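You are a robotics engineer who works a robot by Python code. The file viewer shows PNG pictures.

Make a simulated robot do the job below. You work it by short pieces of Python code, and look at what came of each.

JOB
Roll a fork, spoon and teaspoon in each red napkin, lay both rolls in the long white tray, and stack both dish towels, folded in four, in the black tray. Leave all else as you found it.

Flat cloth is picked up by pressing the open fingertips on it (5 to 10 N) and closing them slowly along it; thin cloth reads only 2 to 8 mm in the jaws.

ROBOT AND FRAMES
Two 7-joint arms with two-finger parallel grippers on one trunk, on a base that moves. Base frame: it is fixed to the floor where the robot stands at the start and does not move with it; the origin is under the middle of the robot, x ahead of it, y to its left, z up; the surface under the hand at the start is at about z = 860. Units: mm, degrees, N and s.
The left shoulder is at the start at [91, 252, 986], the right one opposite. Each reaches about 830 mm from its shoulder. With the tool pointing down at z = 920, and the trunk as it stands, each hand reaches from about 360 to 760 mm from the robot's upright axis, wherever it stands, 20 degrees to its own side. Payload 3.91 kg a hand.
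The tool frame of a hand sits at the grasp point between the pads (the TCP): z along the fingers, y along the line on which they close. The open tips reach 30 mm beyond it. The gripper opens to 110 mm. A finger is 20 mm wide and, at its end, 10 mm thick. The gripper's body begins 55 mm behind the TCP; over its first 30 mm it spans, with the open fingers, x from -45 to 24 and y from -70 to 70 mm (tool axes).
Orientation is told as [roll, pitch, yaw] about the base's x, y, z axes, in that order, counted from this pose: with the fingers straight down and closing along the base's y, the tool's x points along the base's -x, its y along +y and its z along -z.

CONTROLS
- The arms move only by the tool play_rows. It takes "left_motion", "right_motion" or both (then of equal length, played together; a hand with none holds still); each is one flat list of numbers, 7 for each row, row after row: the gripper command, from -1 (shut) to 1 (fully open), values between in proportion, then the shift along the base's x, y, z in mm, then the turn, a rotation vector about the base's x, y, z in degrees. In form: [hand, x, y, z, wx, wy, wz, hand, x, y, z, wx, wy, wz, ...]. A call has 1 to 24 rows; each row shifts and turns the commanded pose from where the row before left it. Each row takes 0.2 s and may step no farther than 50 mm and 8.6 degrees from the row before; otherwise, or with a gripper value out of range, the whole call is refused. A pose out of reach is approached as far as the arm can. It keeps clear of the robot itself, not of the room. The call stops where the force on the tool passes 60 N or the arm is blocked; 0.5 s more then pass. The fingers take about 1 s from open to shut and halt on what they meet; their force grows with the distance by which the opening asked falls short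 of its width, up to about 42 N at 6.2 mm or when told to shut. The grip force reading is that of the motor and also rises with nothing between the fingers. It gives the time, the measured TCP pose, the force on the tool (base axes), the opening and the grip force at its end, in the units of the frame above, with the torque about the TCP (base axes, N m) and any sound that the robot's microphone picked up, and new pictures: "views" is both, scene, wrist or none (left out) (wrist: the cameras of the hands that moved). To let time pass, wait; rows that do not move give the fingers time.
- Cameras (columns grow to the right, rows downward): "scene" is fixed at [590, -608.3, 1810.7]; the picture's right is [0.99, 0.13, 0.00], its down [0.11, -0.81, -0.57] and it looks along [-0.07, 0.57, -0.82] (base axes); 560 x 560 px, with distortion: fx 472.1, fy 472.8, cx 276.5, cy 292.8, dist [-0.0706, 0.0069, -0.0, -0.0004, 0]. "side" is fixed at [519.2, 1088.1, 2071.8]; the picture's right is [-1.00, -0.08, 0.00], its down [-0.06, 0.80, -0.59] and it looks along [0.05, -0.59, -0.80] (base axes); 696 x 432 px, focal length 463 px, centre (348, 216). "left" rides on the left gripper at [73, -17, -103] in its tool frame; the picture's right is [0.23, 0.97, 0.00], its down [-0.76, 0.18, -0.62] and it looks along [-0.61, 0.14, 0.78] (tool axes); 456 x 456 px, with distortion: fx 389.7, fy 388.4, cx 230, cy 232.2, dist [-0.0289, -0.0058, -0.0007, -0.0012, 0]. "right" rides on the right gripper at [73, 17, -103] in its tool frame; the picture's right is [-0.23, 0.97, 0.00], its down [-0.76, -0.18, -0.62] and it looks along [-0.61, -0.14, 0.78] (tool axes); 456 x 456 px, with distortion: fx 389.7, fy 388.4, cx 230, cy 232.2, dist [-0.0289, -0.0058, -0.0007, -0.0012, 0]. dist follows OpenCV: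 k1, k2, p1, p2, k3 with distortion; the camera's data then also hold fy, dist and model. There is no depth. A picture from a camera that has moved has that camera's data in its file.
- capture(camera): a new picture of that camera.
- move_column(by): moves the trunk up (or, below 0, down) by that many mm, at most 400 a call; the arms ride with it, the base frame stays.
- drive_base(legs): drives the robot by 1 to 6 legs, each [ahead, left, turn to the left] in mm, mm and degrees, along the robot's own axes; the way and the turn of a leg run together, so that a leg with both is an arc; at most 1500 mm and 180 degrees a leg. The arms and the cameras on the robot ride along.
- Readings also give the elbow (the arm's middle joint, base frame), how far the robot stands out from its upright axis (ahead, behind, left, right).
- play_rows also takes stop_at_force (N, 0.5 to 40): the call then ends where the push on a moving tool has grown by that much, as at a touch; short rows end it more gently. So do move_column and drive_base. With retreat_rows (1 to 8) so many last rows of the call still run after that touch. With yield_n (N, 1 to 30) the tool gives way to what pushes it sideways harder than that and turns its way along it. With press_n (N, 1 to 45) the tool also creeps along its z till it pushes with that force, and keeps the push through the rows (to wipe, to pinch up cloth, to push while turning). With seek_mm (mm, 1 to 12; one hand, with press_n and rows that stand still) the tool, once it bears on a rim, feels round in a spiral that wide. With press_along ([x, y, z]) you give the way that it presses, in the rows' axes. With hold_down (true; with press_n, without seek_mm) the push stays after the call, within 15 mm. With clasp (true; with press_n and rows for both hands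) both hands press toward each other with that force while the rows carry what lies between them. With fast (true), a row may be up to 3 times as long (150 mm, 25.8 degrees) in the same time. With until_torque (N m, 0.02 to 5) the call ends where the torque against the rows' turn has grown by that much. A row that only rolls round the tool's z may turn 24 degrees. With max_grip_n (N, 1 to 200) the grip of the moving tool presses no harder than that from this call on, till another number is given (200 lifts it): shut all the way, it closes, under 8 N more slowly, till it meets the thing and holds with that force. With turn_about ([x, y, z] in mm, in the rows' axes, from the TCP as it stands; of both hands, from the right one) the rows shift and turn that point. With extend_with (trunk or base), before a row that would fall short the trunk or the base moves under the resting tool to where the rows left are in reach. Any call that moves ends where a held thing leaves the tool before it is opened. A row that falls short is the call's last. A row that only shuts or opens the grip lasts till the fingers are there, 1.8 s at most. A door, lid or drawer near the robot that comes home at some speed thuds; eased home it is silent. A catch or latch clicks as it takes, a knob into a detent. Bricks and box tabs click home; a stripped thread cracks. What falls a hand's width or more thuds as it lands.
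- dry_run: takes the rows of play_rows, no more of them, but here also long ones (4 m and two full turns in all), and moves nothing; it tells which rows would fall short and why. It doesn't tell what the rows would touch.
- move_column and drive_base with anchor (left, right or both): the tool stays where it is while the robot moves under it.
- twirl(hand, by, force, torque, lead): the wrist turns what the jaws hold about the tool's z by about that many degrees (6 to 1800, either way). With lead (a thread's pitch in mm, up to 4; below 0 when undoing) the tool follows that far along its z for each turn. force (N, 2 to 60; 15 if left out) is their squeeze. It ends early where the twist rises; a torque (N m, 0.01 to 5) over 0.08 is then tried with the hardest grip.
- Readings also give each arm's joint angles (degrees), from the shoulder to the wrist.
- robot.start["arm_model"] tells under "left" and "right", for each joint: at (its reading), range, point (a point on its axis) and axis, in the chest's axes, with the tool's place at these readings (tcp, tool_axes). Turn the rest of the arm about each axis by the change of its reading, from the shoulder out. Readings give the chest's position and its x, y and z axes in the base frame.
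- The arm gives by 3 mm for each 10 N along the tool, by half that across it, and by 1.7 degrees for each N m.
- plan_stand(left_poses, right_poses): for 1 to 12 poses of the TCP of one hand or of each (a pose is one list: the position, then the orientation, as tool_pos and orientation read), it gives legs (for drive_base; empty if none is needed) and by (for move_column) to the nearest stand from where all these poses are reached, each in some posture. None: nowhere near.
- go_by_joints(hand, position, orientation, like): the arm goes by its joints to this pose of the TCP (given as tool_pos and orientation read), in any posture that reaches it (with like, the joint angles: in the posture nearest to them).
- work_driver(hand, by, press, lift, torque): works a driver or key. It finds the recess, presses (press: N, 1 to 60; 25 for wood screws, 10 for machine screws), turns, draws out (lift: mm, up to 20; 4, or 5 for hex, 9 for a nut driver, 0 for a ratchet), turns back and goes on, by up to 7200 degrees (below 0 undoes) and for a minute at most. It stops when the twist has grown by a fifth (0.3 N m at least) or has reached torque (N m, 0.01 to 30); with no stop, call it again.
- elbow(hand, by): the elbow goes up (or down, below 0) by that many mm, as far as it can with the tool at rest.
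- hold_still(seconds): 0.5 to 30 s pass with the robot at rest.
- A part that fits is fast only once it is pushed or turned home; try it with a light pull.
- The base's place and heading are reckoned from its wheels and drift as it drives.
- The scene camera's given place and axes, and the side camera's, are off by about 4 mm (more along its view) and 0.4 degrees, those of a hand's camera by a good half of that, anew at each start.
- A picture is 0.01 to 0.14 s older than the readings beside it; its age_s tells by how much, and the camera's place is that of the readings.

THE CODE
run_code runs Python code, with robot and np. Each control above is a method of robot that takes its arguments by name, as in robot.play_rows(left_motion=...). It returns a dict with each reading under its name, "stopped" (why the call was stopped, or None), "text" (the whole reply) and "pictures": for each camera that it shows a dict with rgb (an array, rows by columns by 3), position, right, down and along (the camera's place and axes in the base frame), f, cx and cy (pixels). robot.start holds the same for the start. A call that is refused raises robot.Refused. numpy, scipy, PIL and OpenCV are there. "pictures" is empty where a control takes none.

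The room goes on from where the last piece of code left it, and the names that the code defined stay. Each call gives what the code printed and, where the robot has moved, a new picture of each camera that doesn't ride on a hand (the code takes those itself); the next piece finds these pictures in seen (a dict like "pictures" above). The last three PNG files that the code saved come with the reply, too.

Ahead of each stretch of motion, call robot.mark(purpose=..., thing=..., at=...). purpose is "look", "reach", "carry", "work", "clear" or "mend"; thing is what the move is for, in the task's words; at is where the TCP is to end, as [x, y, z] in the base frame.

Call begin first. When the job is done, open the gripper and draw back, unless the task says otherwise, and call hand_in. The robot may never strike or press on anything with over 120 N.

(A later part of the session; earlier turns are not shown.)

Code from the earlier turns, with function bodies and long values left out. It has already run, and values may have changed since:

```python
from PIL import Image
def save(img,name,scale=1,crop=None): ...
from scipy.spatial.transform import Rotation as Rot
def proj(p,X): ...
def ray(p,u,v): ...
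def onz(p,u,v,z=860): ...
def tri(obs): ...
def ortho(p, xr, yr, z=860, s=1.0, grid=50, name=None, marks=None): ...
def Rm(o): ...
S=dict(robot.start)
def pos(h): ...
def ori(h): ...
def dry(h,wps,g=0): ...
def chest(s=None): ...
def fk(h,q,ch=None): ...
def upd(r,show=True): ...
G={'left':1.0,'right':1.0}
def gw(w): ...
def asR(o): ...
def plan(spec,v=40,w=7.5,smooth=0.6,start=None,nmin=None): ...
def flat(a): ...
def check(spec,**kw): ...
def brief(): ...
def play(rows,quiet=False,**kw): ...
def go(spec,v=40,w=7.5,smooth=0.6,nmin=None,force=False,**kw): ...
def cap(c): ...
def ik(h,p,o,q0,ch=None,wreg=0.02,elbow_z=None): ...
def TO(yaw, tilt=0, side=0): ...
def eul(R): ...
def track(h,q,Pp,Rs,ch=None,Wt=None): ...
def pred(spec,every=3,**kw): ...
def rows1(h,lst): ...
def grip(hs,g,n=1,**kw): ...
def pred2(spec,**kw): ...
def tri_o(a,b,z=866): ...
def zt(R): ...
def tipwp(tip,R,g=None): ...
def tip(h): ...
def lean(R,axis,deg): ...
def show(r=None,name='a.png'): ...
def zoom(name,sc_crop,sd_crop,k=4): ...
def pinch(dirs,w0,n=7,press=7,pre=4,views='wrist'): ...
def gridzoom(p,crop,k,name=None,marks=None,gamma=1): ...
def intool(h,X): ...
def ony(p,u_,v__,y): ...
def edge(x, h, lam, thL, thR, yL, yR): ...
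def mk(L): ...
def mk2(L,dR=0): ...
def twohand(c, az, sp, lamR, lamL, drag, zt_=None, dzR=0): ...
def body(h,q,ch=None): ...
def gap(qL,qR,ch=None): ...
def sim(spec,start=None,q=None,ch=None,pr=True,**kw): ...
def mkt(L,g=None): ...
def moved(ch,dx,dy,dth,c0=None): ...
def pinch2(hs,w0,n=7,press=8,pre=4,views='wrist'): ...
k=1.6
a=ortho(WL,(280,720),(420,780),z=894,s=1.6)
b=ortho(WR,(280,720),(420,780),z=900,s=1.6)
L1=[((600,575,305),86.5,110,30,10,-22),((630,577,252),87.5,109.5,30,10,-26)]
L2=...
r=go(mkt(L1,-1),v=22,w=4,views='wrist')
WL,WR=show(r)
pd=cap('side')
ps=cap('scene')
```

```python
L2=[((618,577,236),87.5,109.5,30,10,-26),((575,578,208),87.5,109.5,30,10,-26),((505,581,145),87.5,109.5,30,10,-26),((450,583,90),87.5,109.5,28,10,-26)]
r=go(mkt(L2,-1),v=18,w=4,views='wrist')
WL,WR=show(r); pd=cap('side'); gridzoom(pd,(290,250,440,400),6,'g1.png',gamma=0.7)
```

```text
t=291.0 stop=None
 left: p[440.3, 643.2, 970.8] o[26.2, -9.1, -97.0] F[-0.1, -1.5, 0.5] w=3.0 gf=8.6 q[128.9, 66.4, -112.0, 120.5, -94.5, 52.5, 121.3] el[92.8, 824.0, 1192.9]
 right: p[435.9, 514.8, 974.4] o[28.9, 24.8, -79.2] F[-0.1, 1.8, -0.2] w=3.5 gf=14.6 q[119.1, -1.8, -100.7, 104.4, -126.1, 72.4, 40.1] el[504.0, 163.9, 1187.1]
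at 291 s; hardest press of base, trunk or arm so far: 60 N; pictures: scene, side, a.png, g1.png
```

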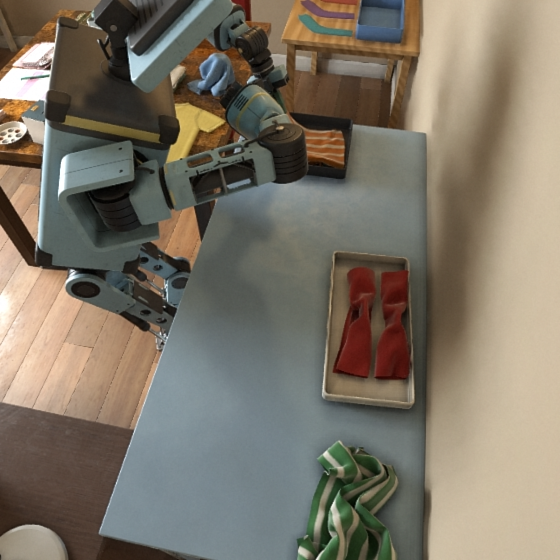

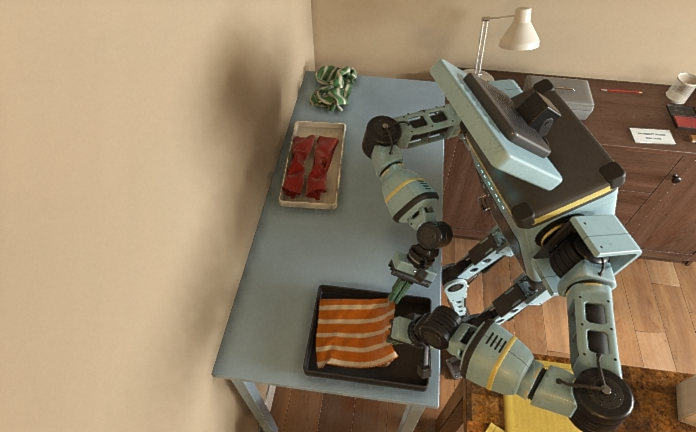

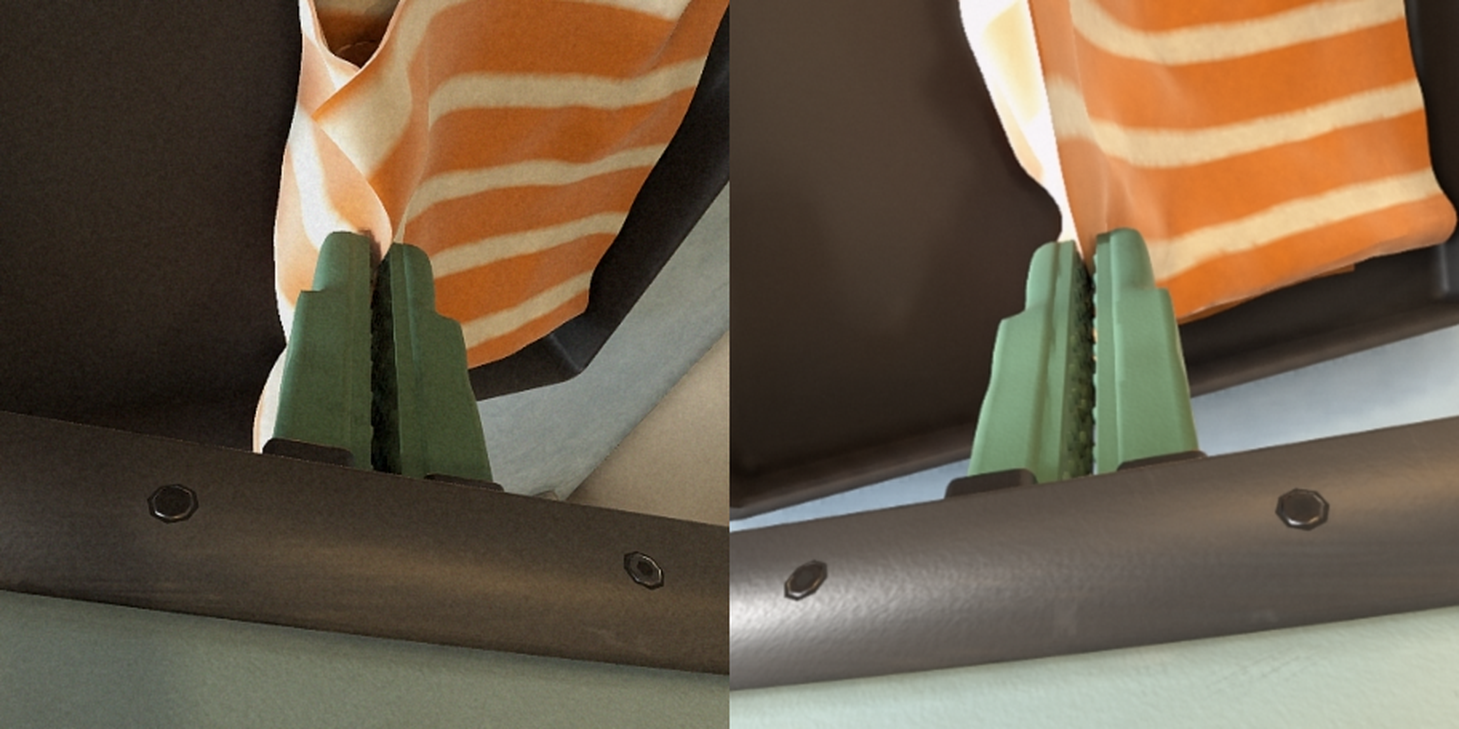

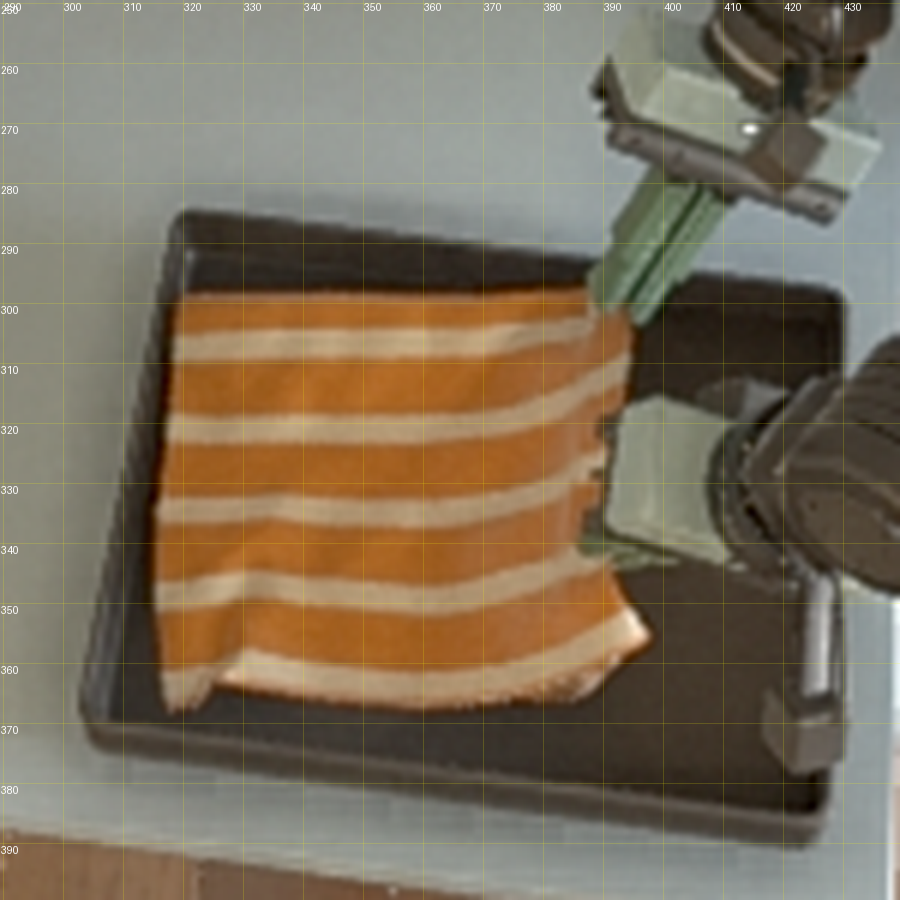

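```python
L3=[((410,587,55),87.5,109.5,26,10,-26),((386,589,33),87.5,109.5,24,11,-25)]
sim(mkt(L3,-1),v=15)
r=go(mkt(L3,-1),v=15,w=4,views='wrist',stop_at_force=10)
WL,WR=show(r); pd=cap('side'); gridzoom(pd,(290,250,440,400),6,'g1.png',gamma=0.7)
```

```text
left margins [41. 71. 30. 16. 61. 62. 49.] end [ 124.   76. -117.  128. -103.   48.  121.] el [  37.  830. 1168.] minelz 1168 err 0.2
  right margins [ 51.  12.  42.  40.  35.  37. 123.] end [ 114.  -11. -105.  102. -129.   78.   49.] el [ 476.  212. 1154.] minelz 1154 err 0.2
  gap min 51 end 51 rows 7
t=295.0 stop=None
 left: p[375.9, 649.6, 913.3] o[25.8, -9.8, -97.1] F[-0.3, -2.0, 0.4] w=3.0 gf=8.7 q[122.2, 76.6, -115.4, 128.7, -104.3, 48.0, 121.3] el[36.0, 829.9, 1165.1]
 right: p[371.3, 522.3, 918.6] o[27.0, 21.6, -82.0] F[0.5, 2.4, -0.3] w=3.5 gf=14.6 q[113.3, -11.3, -104.5, 102.5, -128.8, 78.2, 48.4] el[477.0, 211.1, 1152.1]
at 295 s; hardest press of base, trunk or arm so far: 60 N; pictures: scene, side, a.png, g1.png
```

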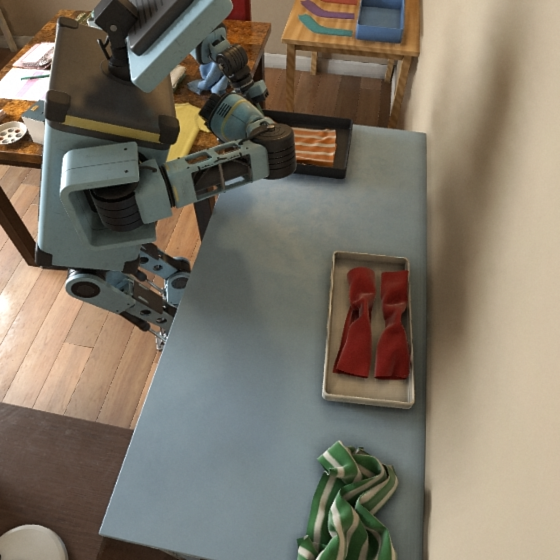

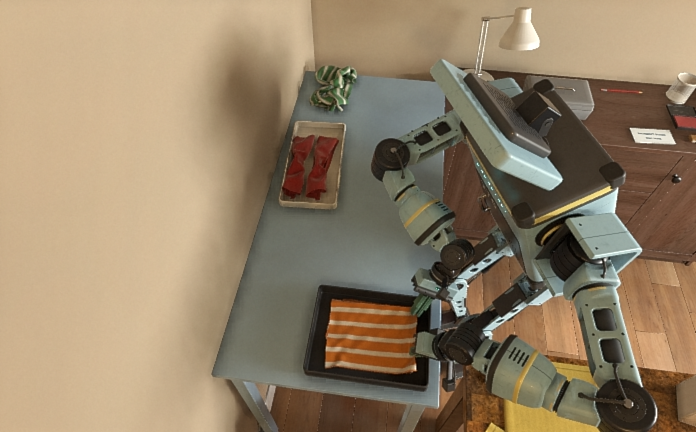

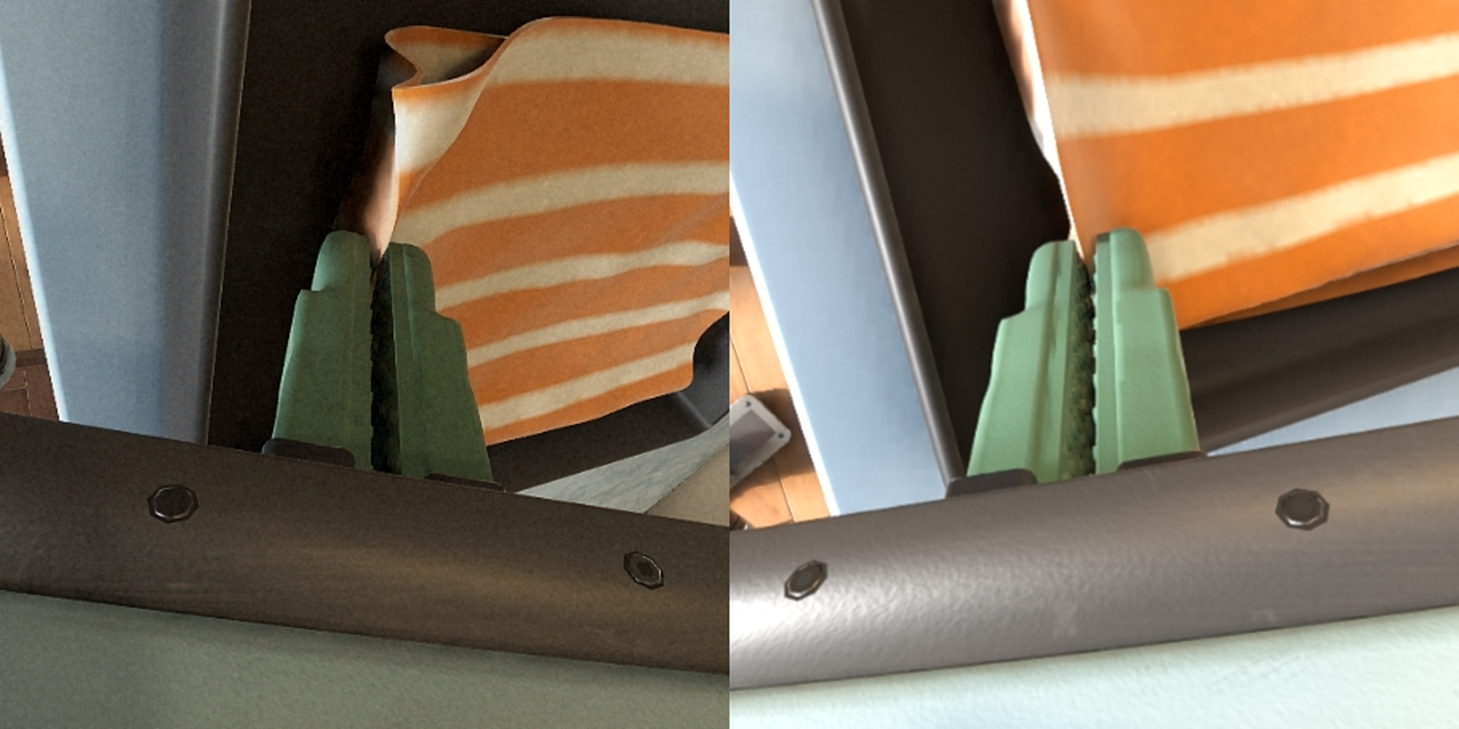

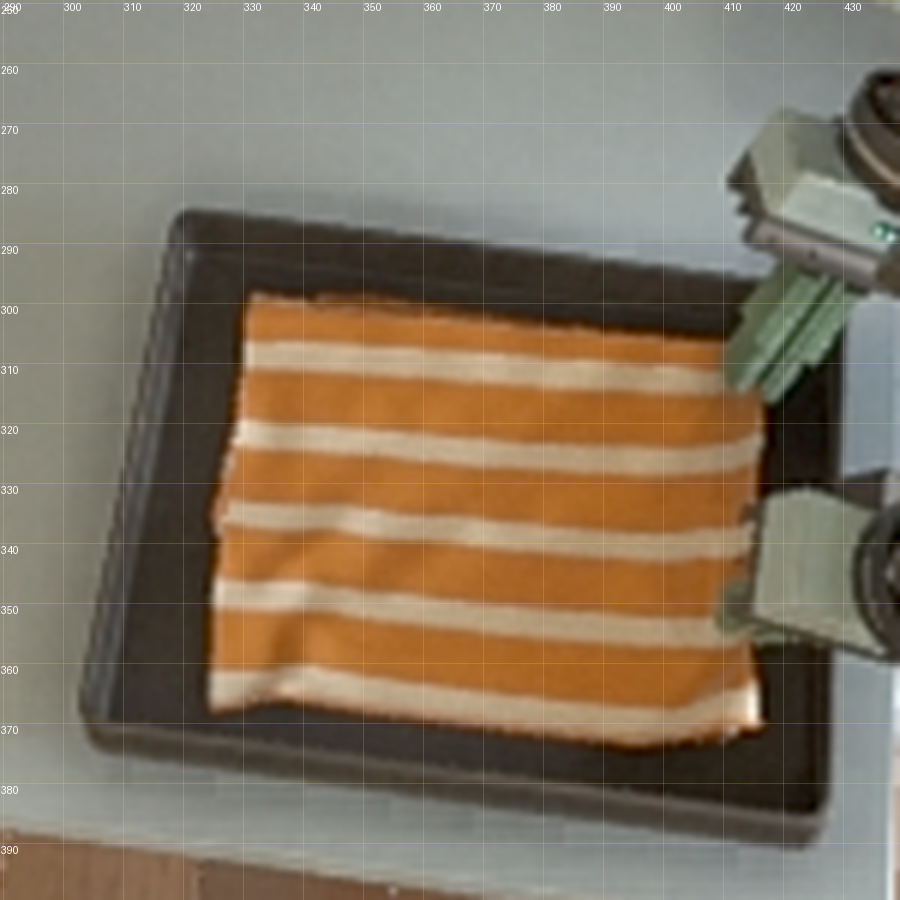

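```python
robot.mark(purpose='clear',thing='orange dish towel',at=[430,560,1050])
r=play({h:np.array([[gw(24),0,0,0,0,0,0]]*2,float) for h in G},quiet=True)
spec=mkt([((376,589,60),87.5,118,24,11,-24),((400,580,130),87.5,170,18,6,-12)],gw(40))
sim(spec,v=25)
r=go(spec,v=25,w=6,views='wrist')
WL,WR=show(r); pd=cap('side'); gridzoom(pd,(290,250,440,400),6,'g1.png',gamma=0.7)
```

```text
{'left_mean force': [0.06, -0.39, 0.21], 'right_mean force': [0.32, 0.93, 0.0]}
  left margins [35. 69. 32. 15. 60. 41. 51.] end [ 135.   68. -108.  119.  -83.   74.  118.] el [  81.  824. 1209.] minelz 1165 err 0.1
  right margins [ 51.  12.  42.  38.  35.  32. 124.] end [ 119.   -1.  -89.  105. -105.   83.   38.] el [ 504.  162. 1195.] minelz 1152 err 0.1
  gap min 50 end 81 rows 6
t=298.0 stop=None
 left: p[397.7, 668.8, 1014.1] o[11.8, -6.1, -94.0] F[-0.1, 0.0, -0.1] w=40.0 gf=0.1 q[135.9, 67.6, -109.2, 119.0, -82.4, 73.7, 117.6] el[82.1, 824.1, 1211.0]
 right: p[389.2, 485.3, 1019.0] o[12.4, 17.6, -88.5] F[-0.2, 0.6, 0.4] w=39.5 gf=0.1 q[119.7, -1.3, -89.0, 105.3, -104.6, 82.2, 37.4] el[503.9, 161.1, 1197.1]
at 298 s; hardest press of base, trunk or arm so far: 60 N; pictures: scene, side, a.png, g1.png
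```

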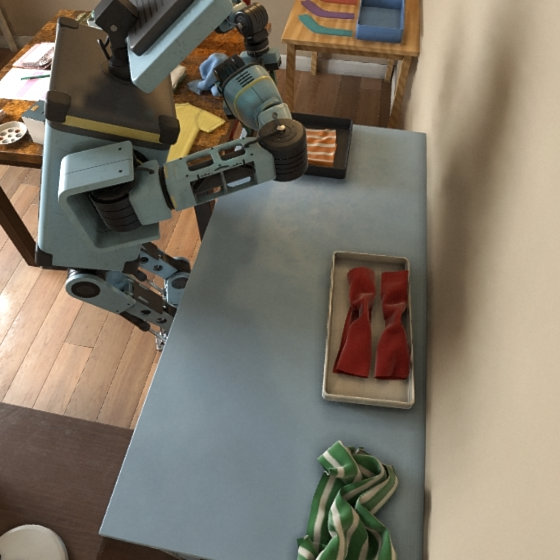

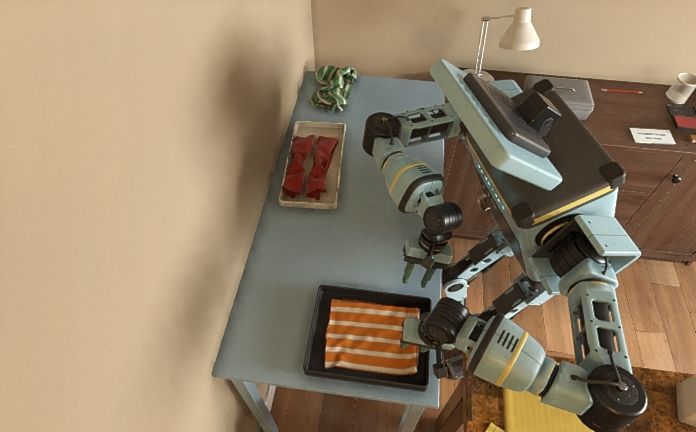

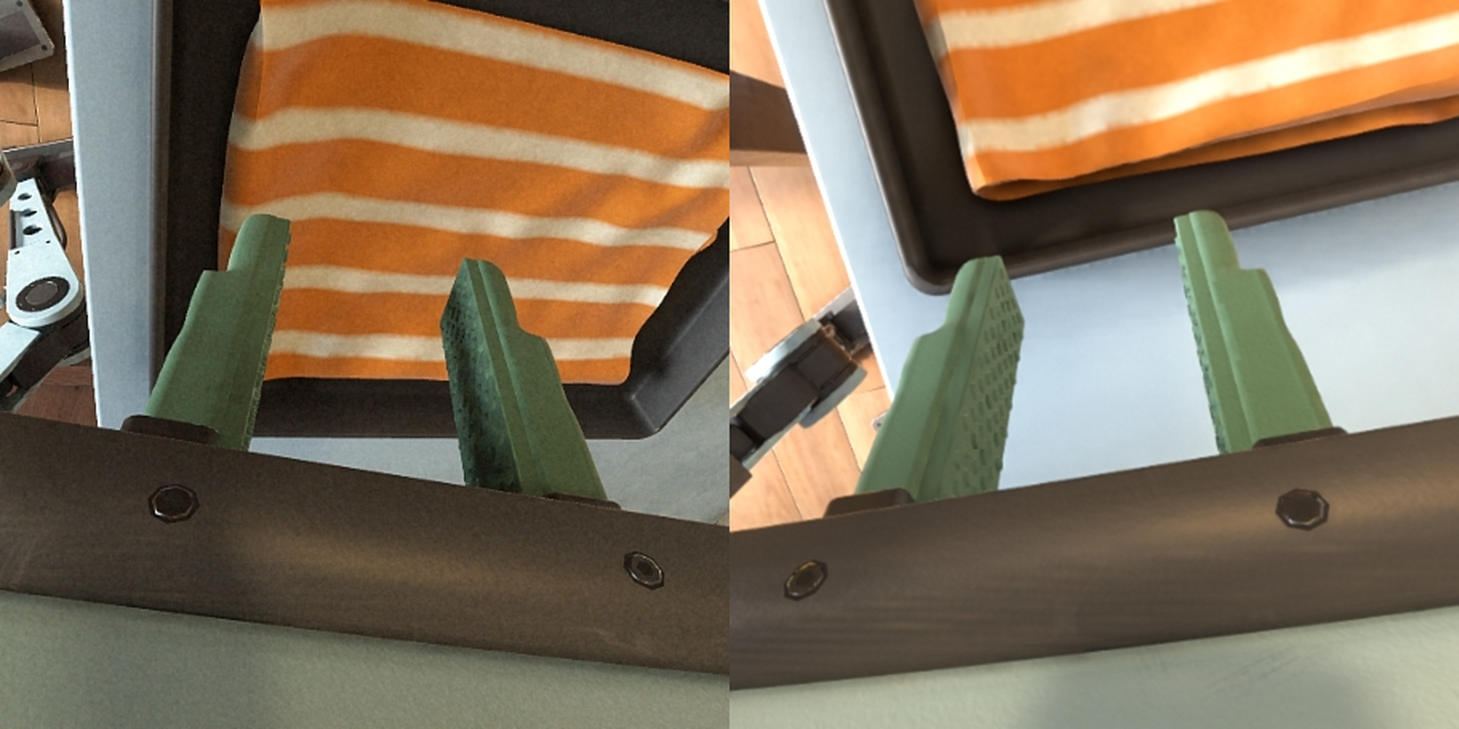

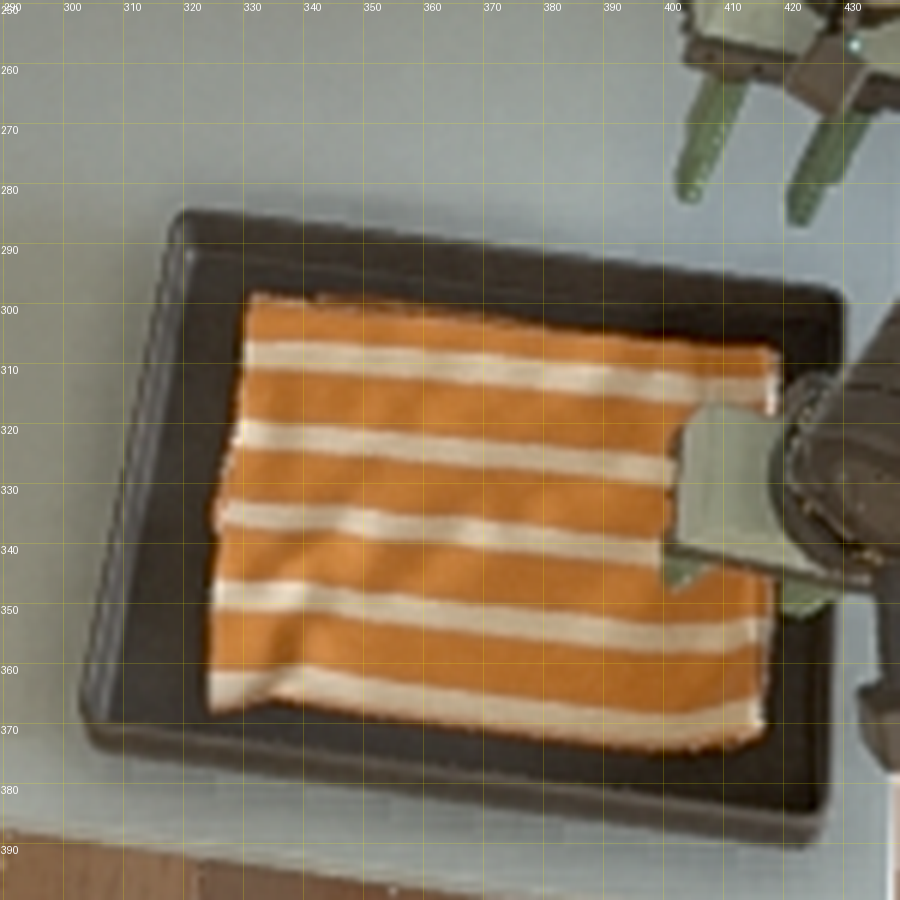

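```python
ps=cap('scene'); pd=cap('side')
# average a few frames for less grain
def avg(c,n=6):
    P=[cap(c) for _ in range(n)]; p=dict(P[0]); p['rgb']=np.mean([x['rgb'].astype(float) for x in P],0).round().astype(np.uint8); return p
ps=avg('scene'); pd=avg('side')
gridzoom(ps,(285,430,410,560),8,'g1.png',gamma=0.65)
gridzoom(pd,(300,55,370,120),14,'g2.png',gamma=0.65)
```

```text
at 298 s; hardest press of base, trunk or arm so far: 60 N; pictures: g1.png, g2.png
```

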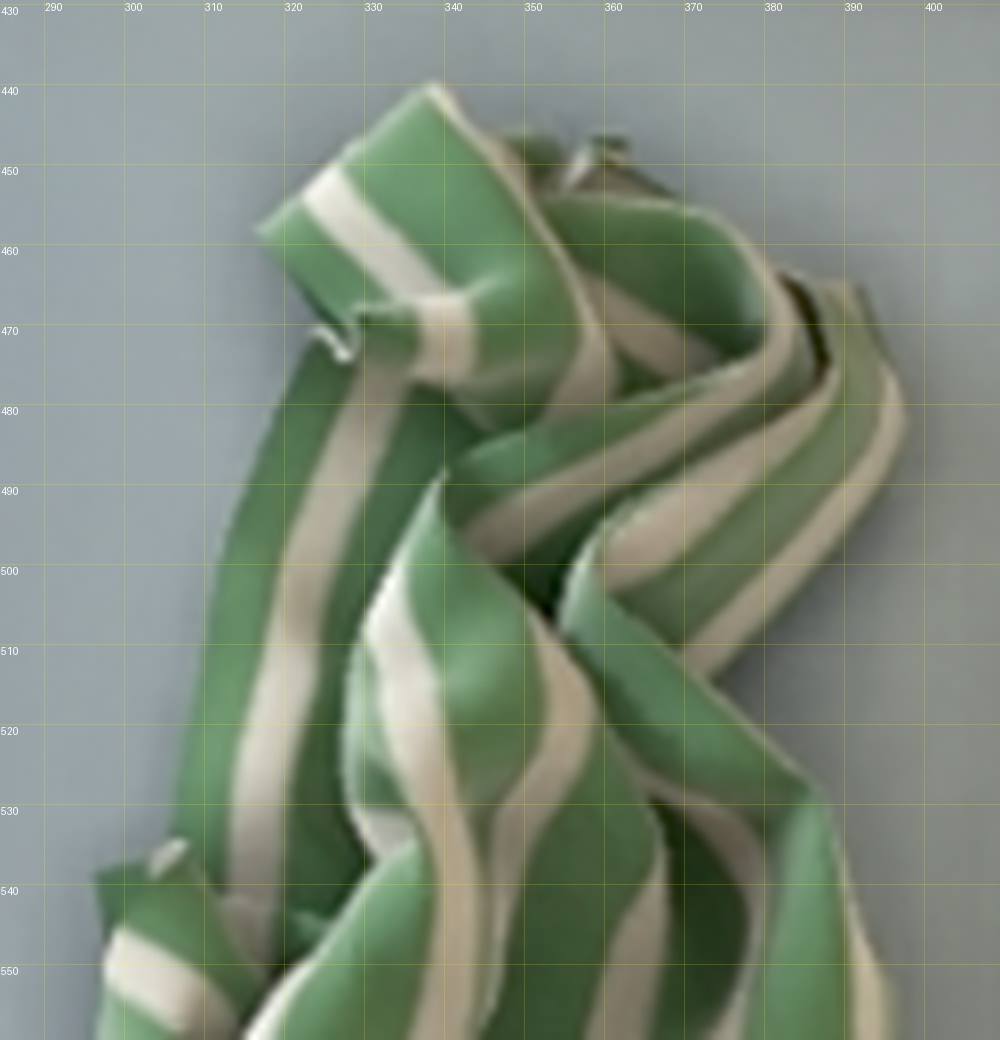

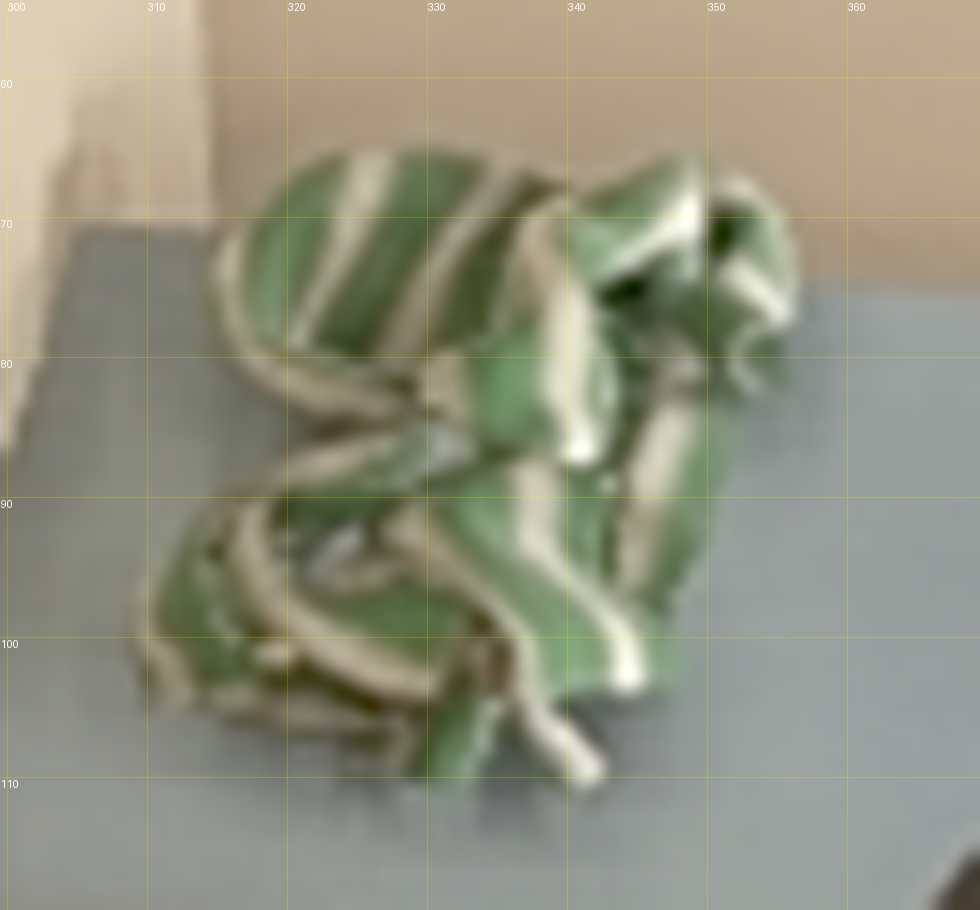

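```python
print('corner',tri([(ps,316,458),(pd,348.3,103)]))
print('stripe1 end',tri([(ps,324,452),(pd,344.3,103.5)]))
print('stripe2 end',tri([(ps,338.5,440),(pd,341.7,110)]))
print('other corner',tri([(ps,296,538.5),(pd,355.5,78)]))
# leg for the way back
x0,y0,t0=S['robot x, y, heading']; x1,y1,t1=85,70,-1
th=np.radians(t1-t0); d=Rot.from_euler('z',-t0,degrees=True).apply([x1-x0,y1-y0,0])[:2]
M=np.array([[np.sin(th),-(1-np.cos(th))],[1-np.cos(th),np.sin(th)]])/th
leg=np.linalg.solve(M,d); print(leg,t1-t0)
robot.mark(purpose='reach',thing='green dish towel',at=[635,-345,950])
r=upd(robot.drive_base(legs=[[float(leg[0]),float(leg[1]),float(t1-t0)]]),False); brief(); print(S['robot x, y, heading'])
```

```text
corner (array([ 631.1356113, -341.5493823,  878.2114018]), [1.5253840578856919, 1.5253840578855815])
stripe1 end (array([ 645.58828289, -329.78926682,  884.57249501]), [1.2691116524830222, 1.2691116524829724])
stripe2 end (array([ 663.06965887, -300.56159142,  877.39575131]), [11.05602078038246, 11.056020780382552])
other corner (array([ 610.62488937, -490.6165026 ,  885.03208183]), [0.9837854399103856, 0.9837854399104281])
[  -8.23324972 -171.10826847] -19.7
t=300.5 stop=None
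 left: p[547.1, 350.6, 1014.1] o[11.9, -6.1, -114.3] F[-0.2, 0.0, -0.2] w=40.0 gf=0.1 q[135.9, 67.5, -109.2, 119.1, -82.5, 73.6, 117.7] el[305.0, 606.1, 1211.0]
 right: p[475.8, 182.2, 1018.6] o[12.5, 17.6, -108.9] F[-0.2, 0.0, 0.6] w=39.5 gf=0.1 q[119.7, -1.3, -89.1, 105.3, -104.7, 82.3, 37.4] el[470.1, -160.7, 1197.0]
[90.5, 63.7, -1.3]
at 301 s; hardest press of base, trunk or arm so far: 60 N; pictures: scene, side
```

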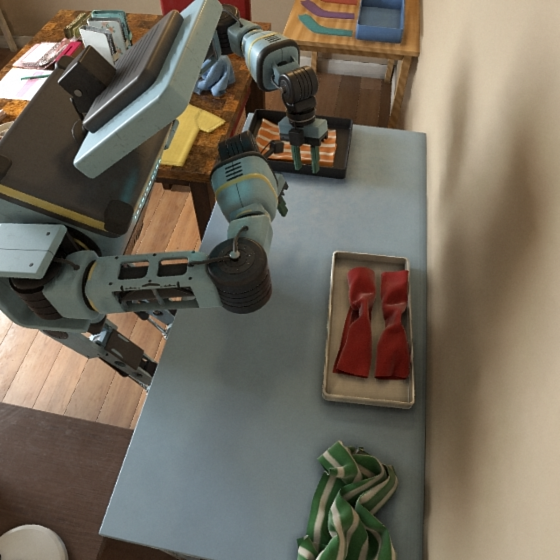

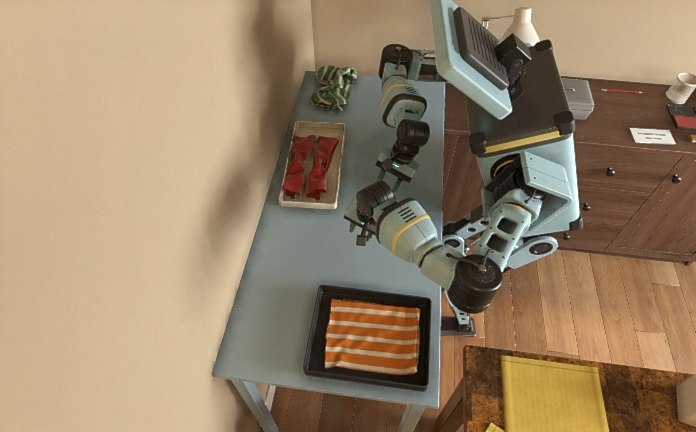

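```python
spec={'right':[((560,-120,1040),TO(-170,0),gw(34)),((640,-345,975),TO(-235,0),gw(34))],
      'left':[((530,320,1060),TO(185,-10),gw(45)),((510,300,1110),TO(125,-35),gw(56))]}
sim(spec); pred2(spec)
robot.mark(purpose='reach',thing='corner of the green dish towel',at=[645,-345,895])
r=go(spec,views='wrist')
WR=avg('right',4); save(WR['rgb'],'a.png',2.2)
ortho(WR,(560,760),(-440,-240),z=875,s=4.5,grid=20,name='o1.png',marks=[tip('right')])
```

```text
right margins [50. 22. 58. 32. 59. 19. 92.] end [114.  55. -89.  81. -90.  90.  80.] el [ 350. -450. 1163.] minelz 1163 err 0.1
  left margins [28. 71. 38. 13. 79. 30. 54.] end [140.  76. -97. 131. -75.  64.   2.] el [ 258.  626. 1207.] minelz 1207 err 0.3
  gap min 81 end 564 rows 18
right az -51 5 lamp 206 minelz 1163 margins [50. 22. 58. 32. 59. 19. 92.] end [114.  55. -89.  81. -90.  90.  80.] [ 350. -450. 1163.] maxerr 0.1
left az 56 71 lamp 738 minelz 1207 margins [28. 71. 38. 13. 79. 30. 54.] end [140.  76. -97. 131. -75.  64.   2.] [ 258.  626. 1207.] maxerr 0.3
t=304.7 stop=None
 left: p[510.3, 299.6, 1110.2] o[0.1, 35.1, 125.0] F[-0.1, -0.2, -0.1] w=56.0 gf=0.1 q[140.1, 76.1, -97.3, 130.7, -74.8, 64.4, 2.2] el[258.9, 626.0, 1206.9]
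 right: p[640.1, -344.5, 975.1] o[0.1, -0.2, 125.1] F[0.0, 0.2, 0.7] w=33.5 gf=0.1 q[113.3, 54.4, -88.3, 81.2, -90.5, 91.1, 80.3] el[350.9, -449.0, 1160.1]
at 305 s; hardest press of base, trunk or arm so far: 60 N; pictures: scene, side, a.png, o1.png
```

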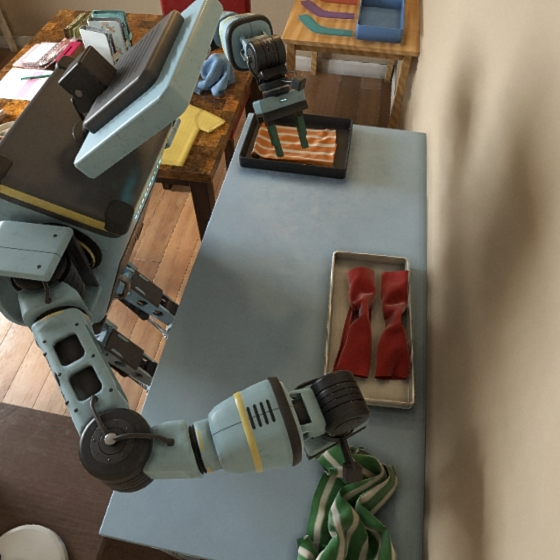

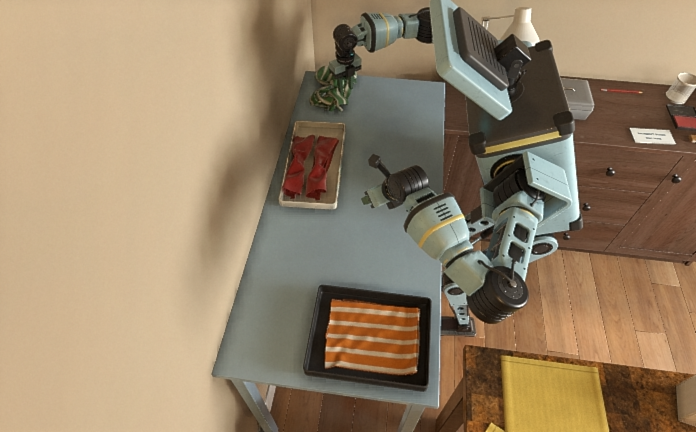

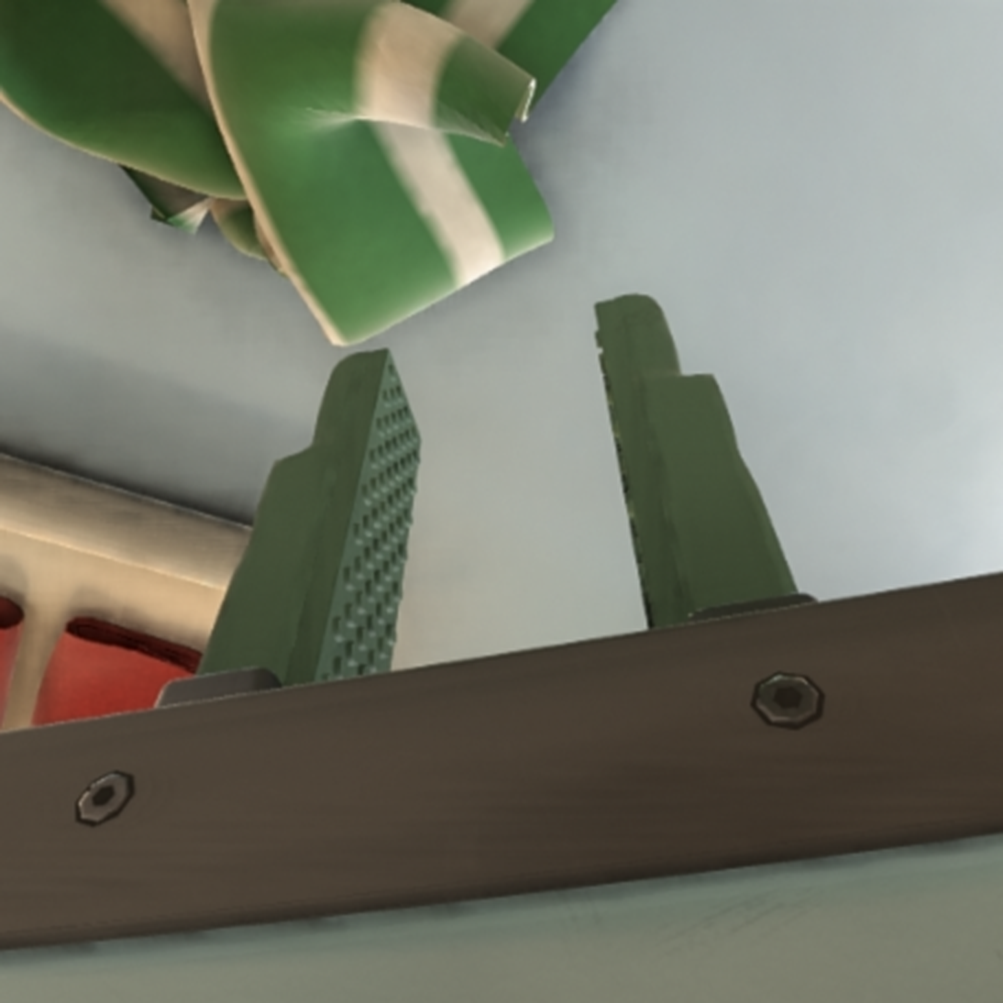

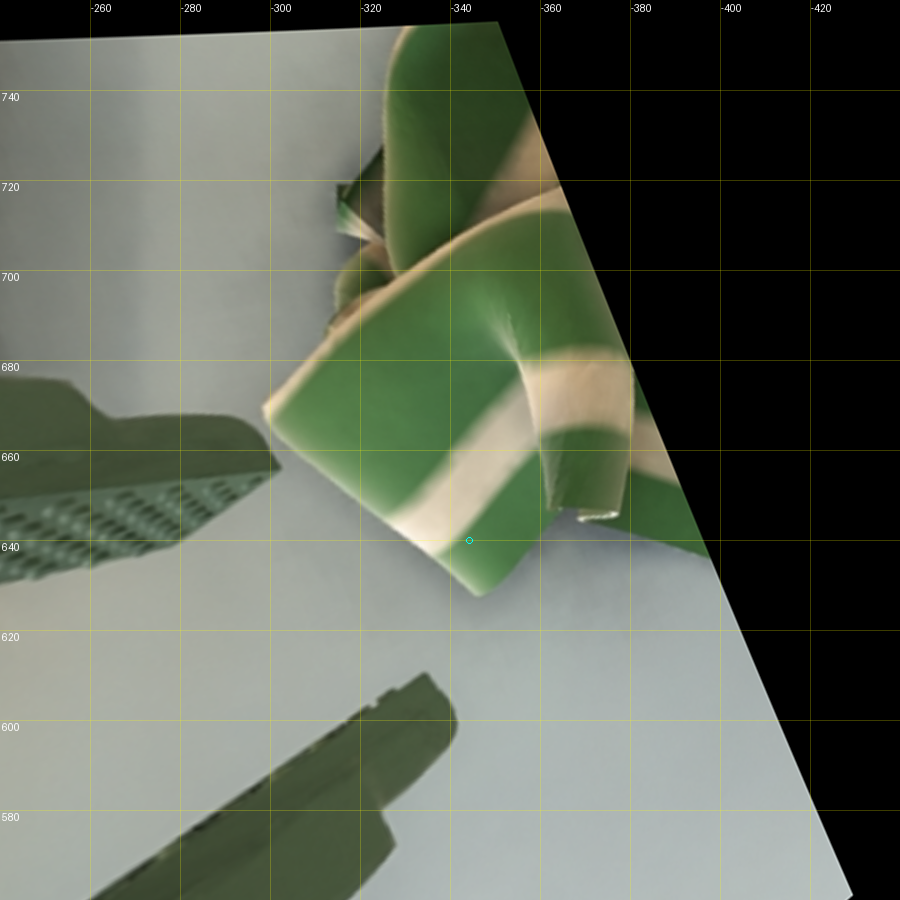

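```python
A=gridzoom(WR,(130,40,280,175),7,gamma=0.7)
Image.fromarray(WR['rgb']).crop((40,0,290,180)).resize((1500,1080),Image.LANCZOS).save('g1.png')
print('corner',tri([(ps,316,458),(pd,348.3,103),(WR,552/2.2,238/2.2)]))
print('stripe1',tri([(ps,324,452),(WR,480/2.2,275/2.2)]))
print('stripe2',tri([(ps,338.5,440),(WR,340/2.2,345/2.2)]))
print('pleat',tri([(ps,327,473),(WR,528/2.2,100/2.2)]))
WL=cap('left'); save(WL['rgb'],'a.png',2)
```

```text
corner (array([ 630.09944843, -343.77331479,  876.89656476]), [3.6462393158433266, 0.5632928697453877, 3.5501824779224447])
stripe1 (array([ 644.61180276, -336.15664293,  896.12061961]), [3.1983945609746316, 3.198394560974566])
stripe2 (array([ 670.35152541, -305.20169086,  889.16375983]), [2.9623071762313535, 2.962307176231188])
pleat (array([ 652.11006886, -384.6228548 ,  939.89823272]), [1.2992545766599606, 1.2992545766599386])
at 305 s; hardest press of base, trunk or arm so far: 60 N; pictures: g1.png, a.png
```

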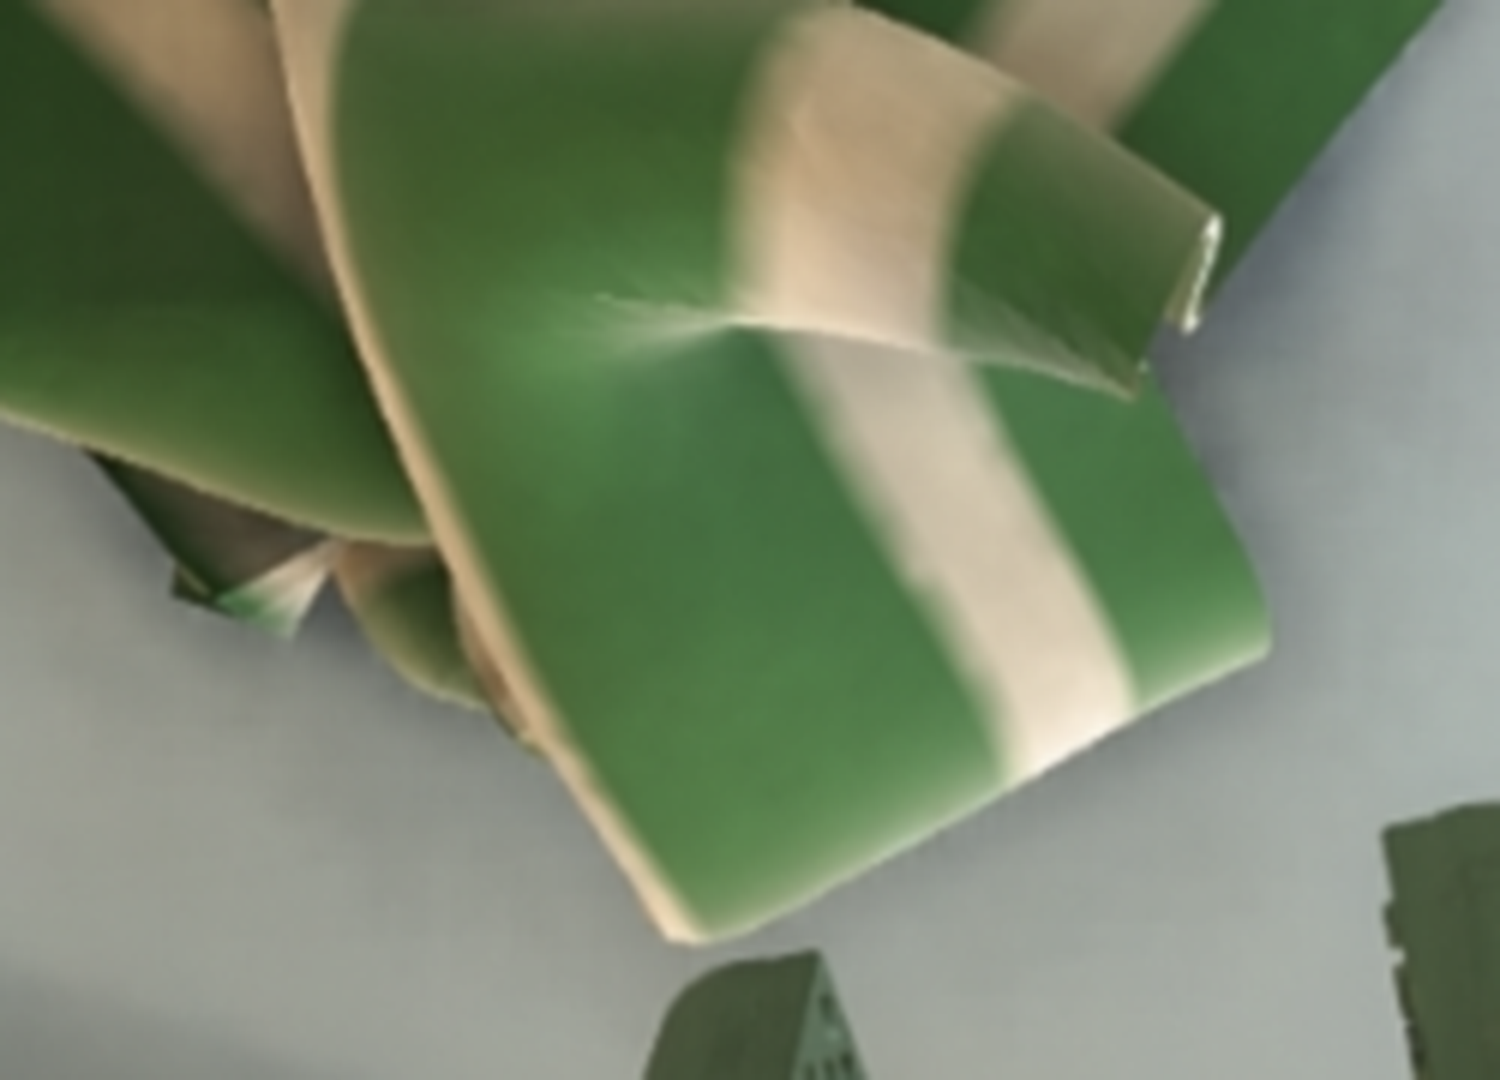

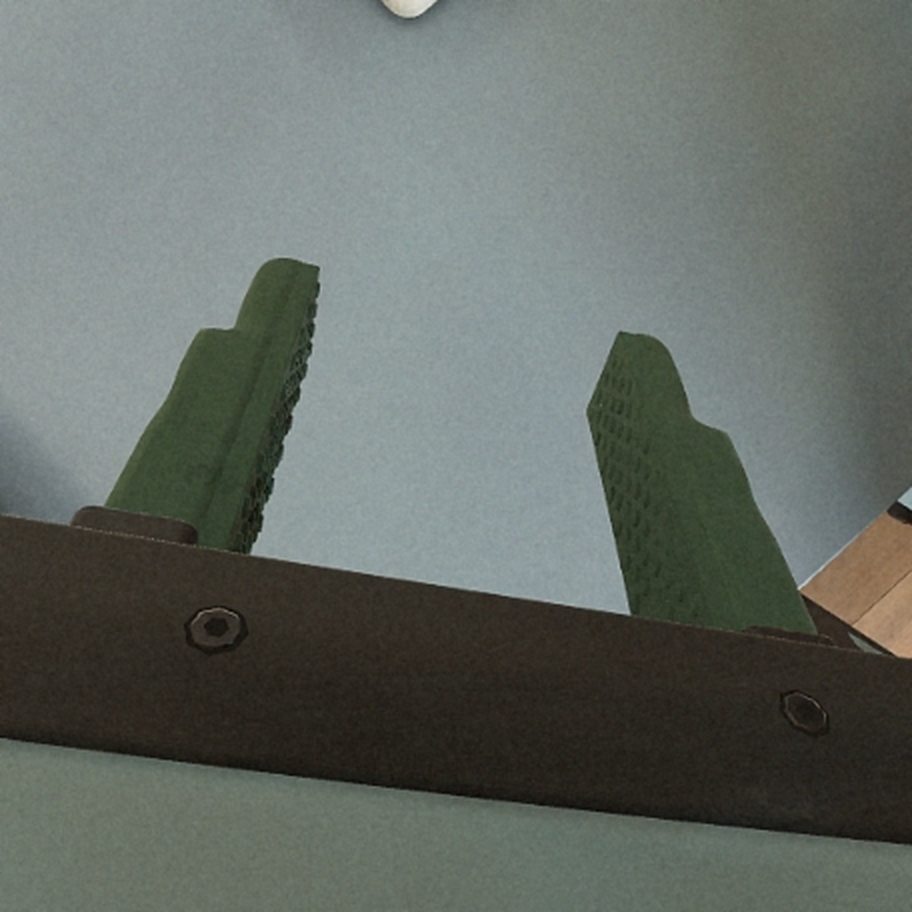

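```python
robot.mark(purpose='reach',thing='hem of the green dish towel',at=[656,-339,895])
go({'right':[((655,-339,925),TO(-232,0),gw(34)),((656,-339,899),TO(-232,0),gw(34))]},v=[30,18])
r=pinch2(['right'],34,n=5,press=6,pre=3)
save(r['pictures']['right']['rgb'],'a.png',2)
```

```text
t=305.9 stop=None
 left: p[510.2, 299.6, 1110.2] o[0.0, 35.0, 125.1] F[0.0, -0.2, -0.2] w=56.0 gf=0.1 q[140.1, 76.1, -97.3, 130.7, -74.8, 64.4, 2.3] el[258.9, 626.0, 1206.9]
 right: p[655.8, -338.9, 899.3] o[-0.2, -0.1, 128.0] F[0.1, 0.1, 2.1] w=33.5 gf=0.0 q[107.3, 50.6, -91.9, 75.6, -92.3, 81.8, 75.7] el[365.0, -435.0, 1133.9]
{'left_mean force': [-0.05, -0.06, -0.06], 'right_mean force': [-0.21, 0.26, 5.09]}
t=309.9 stop=None
 left: p[509.9, 299.7, 1109.9] o[0.1, 35.1, 125.1] F[0.0, 0.0, 0.0] w=56.0 gf=0.1 q[140.1, 76.1, -97.3, 130.7, -74.8, 64.4, 2.3] el[258.9, 626.0, 1206.9]
 right: p[655.4, -338.5, 896.3] o[0.0, 0.3, 127.9] F[-0.6, 0.3, 5.2] w=3.8 gf=42.3 q[106.9, 50.6, -91.9, 75.8, -92.9, 81.5, 76.2] el[365.1, -435.2, 1131.9]
at 310 s; hardest press of base, trunk or arm so far: 60 N; pictures: scene, side, a.png
```

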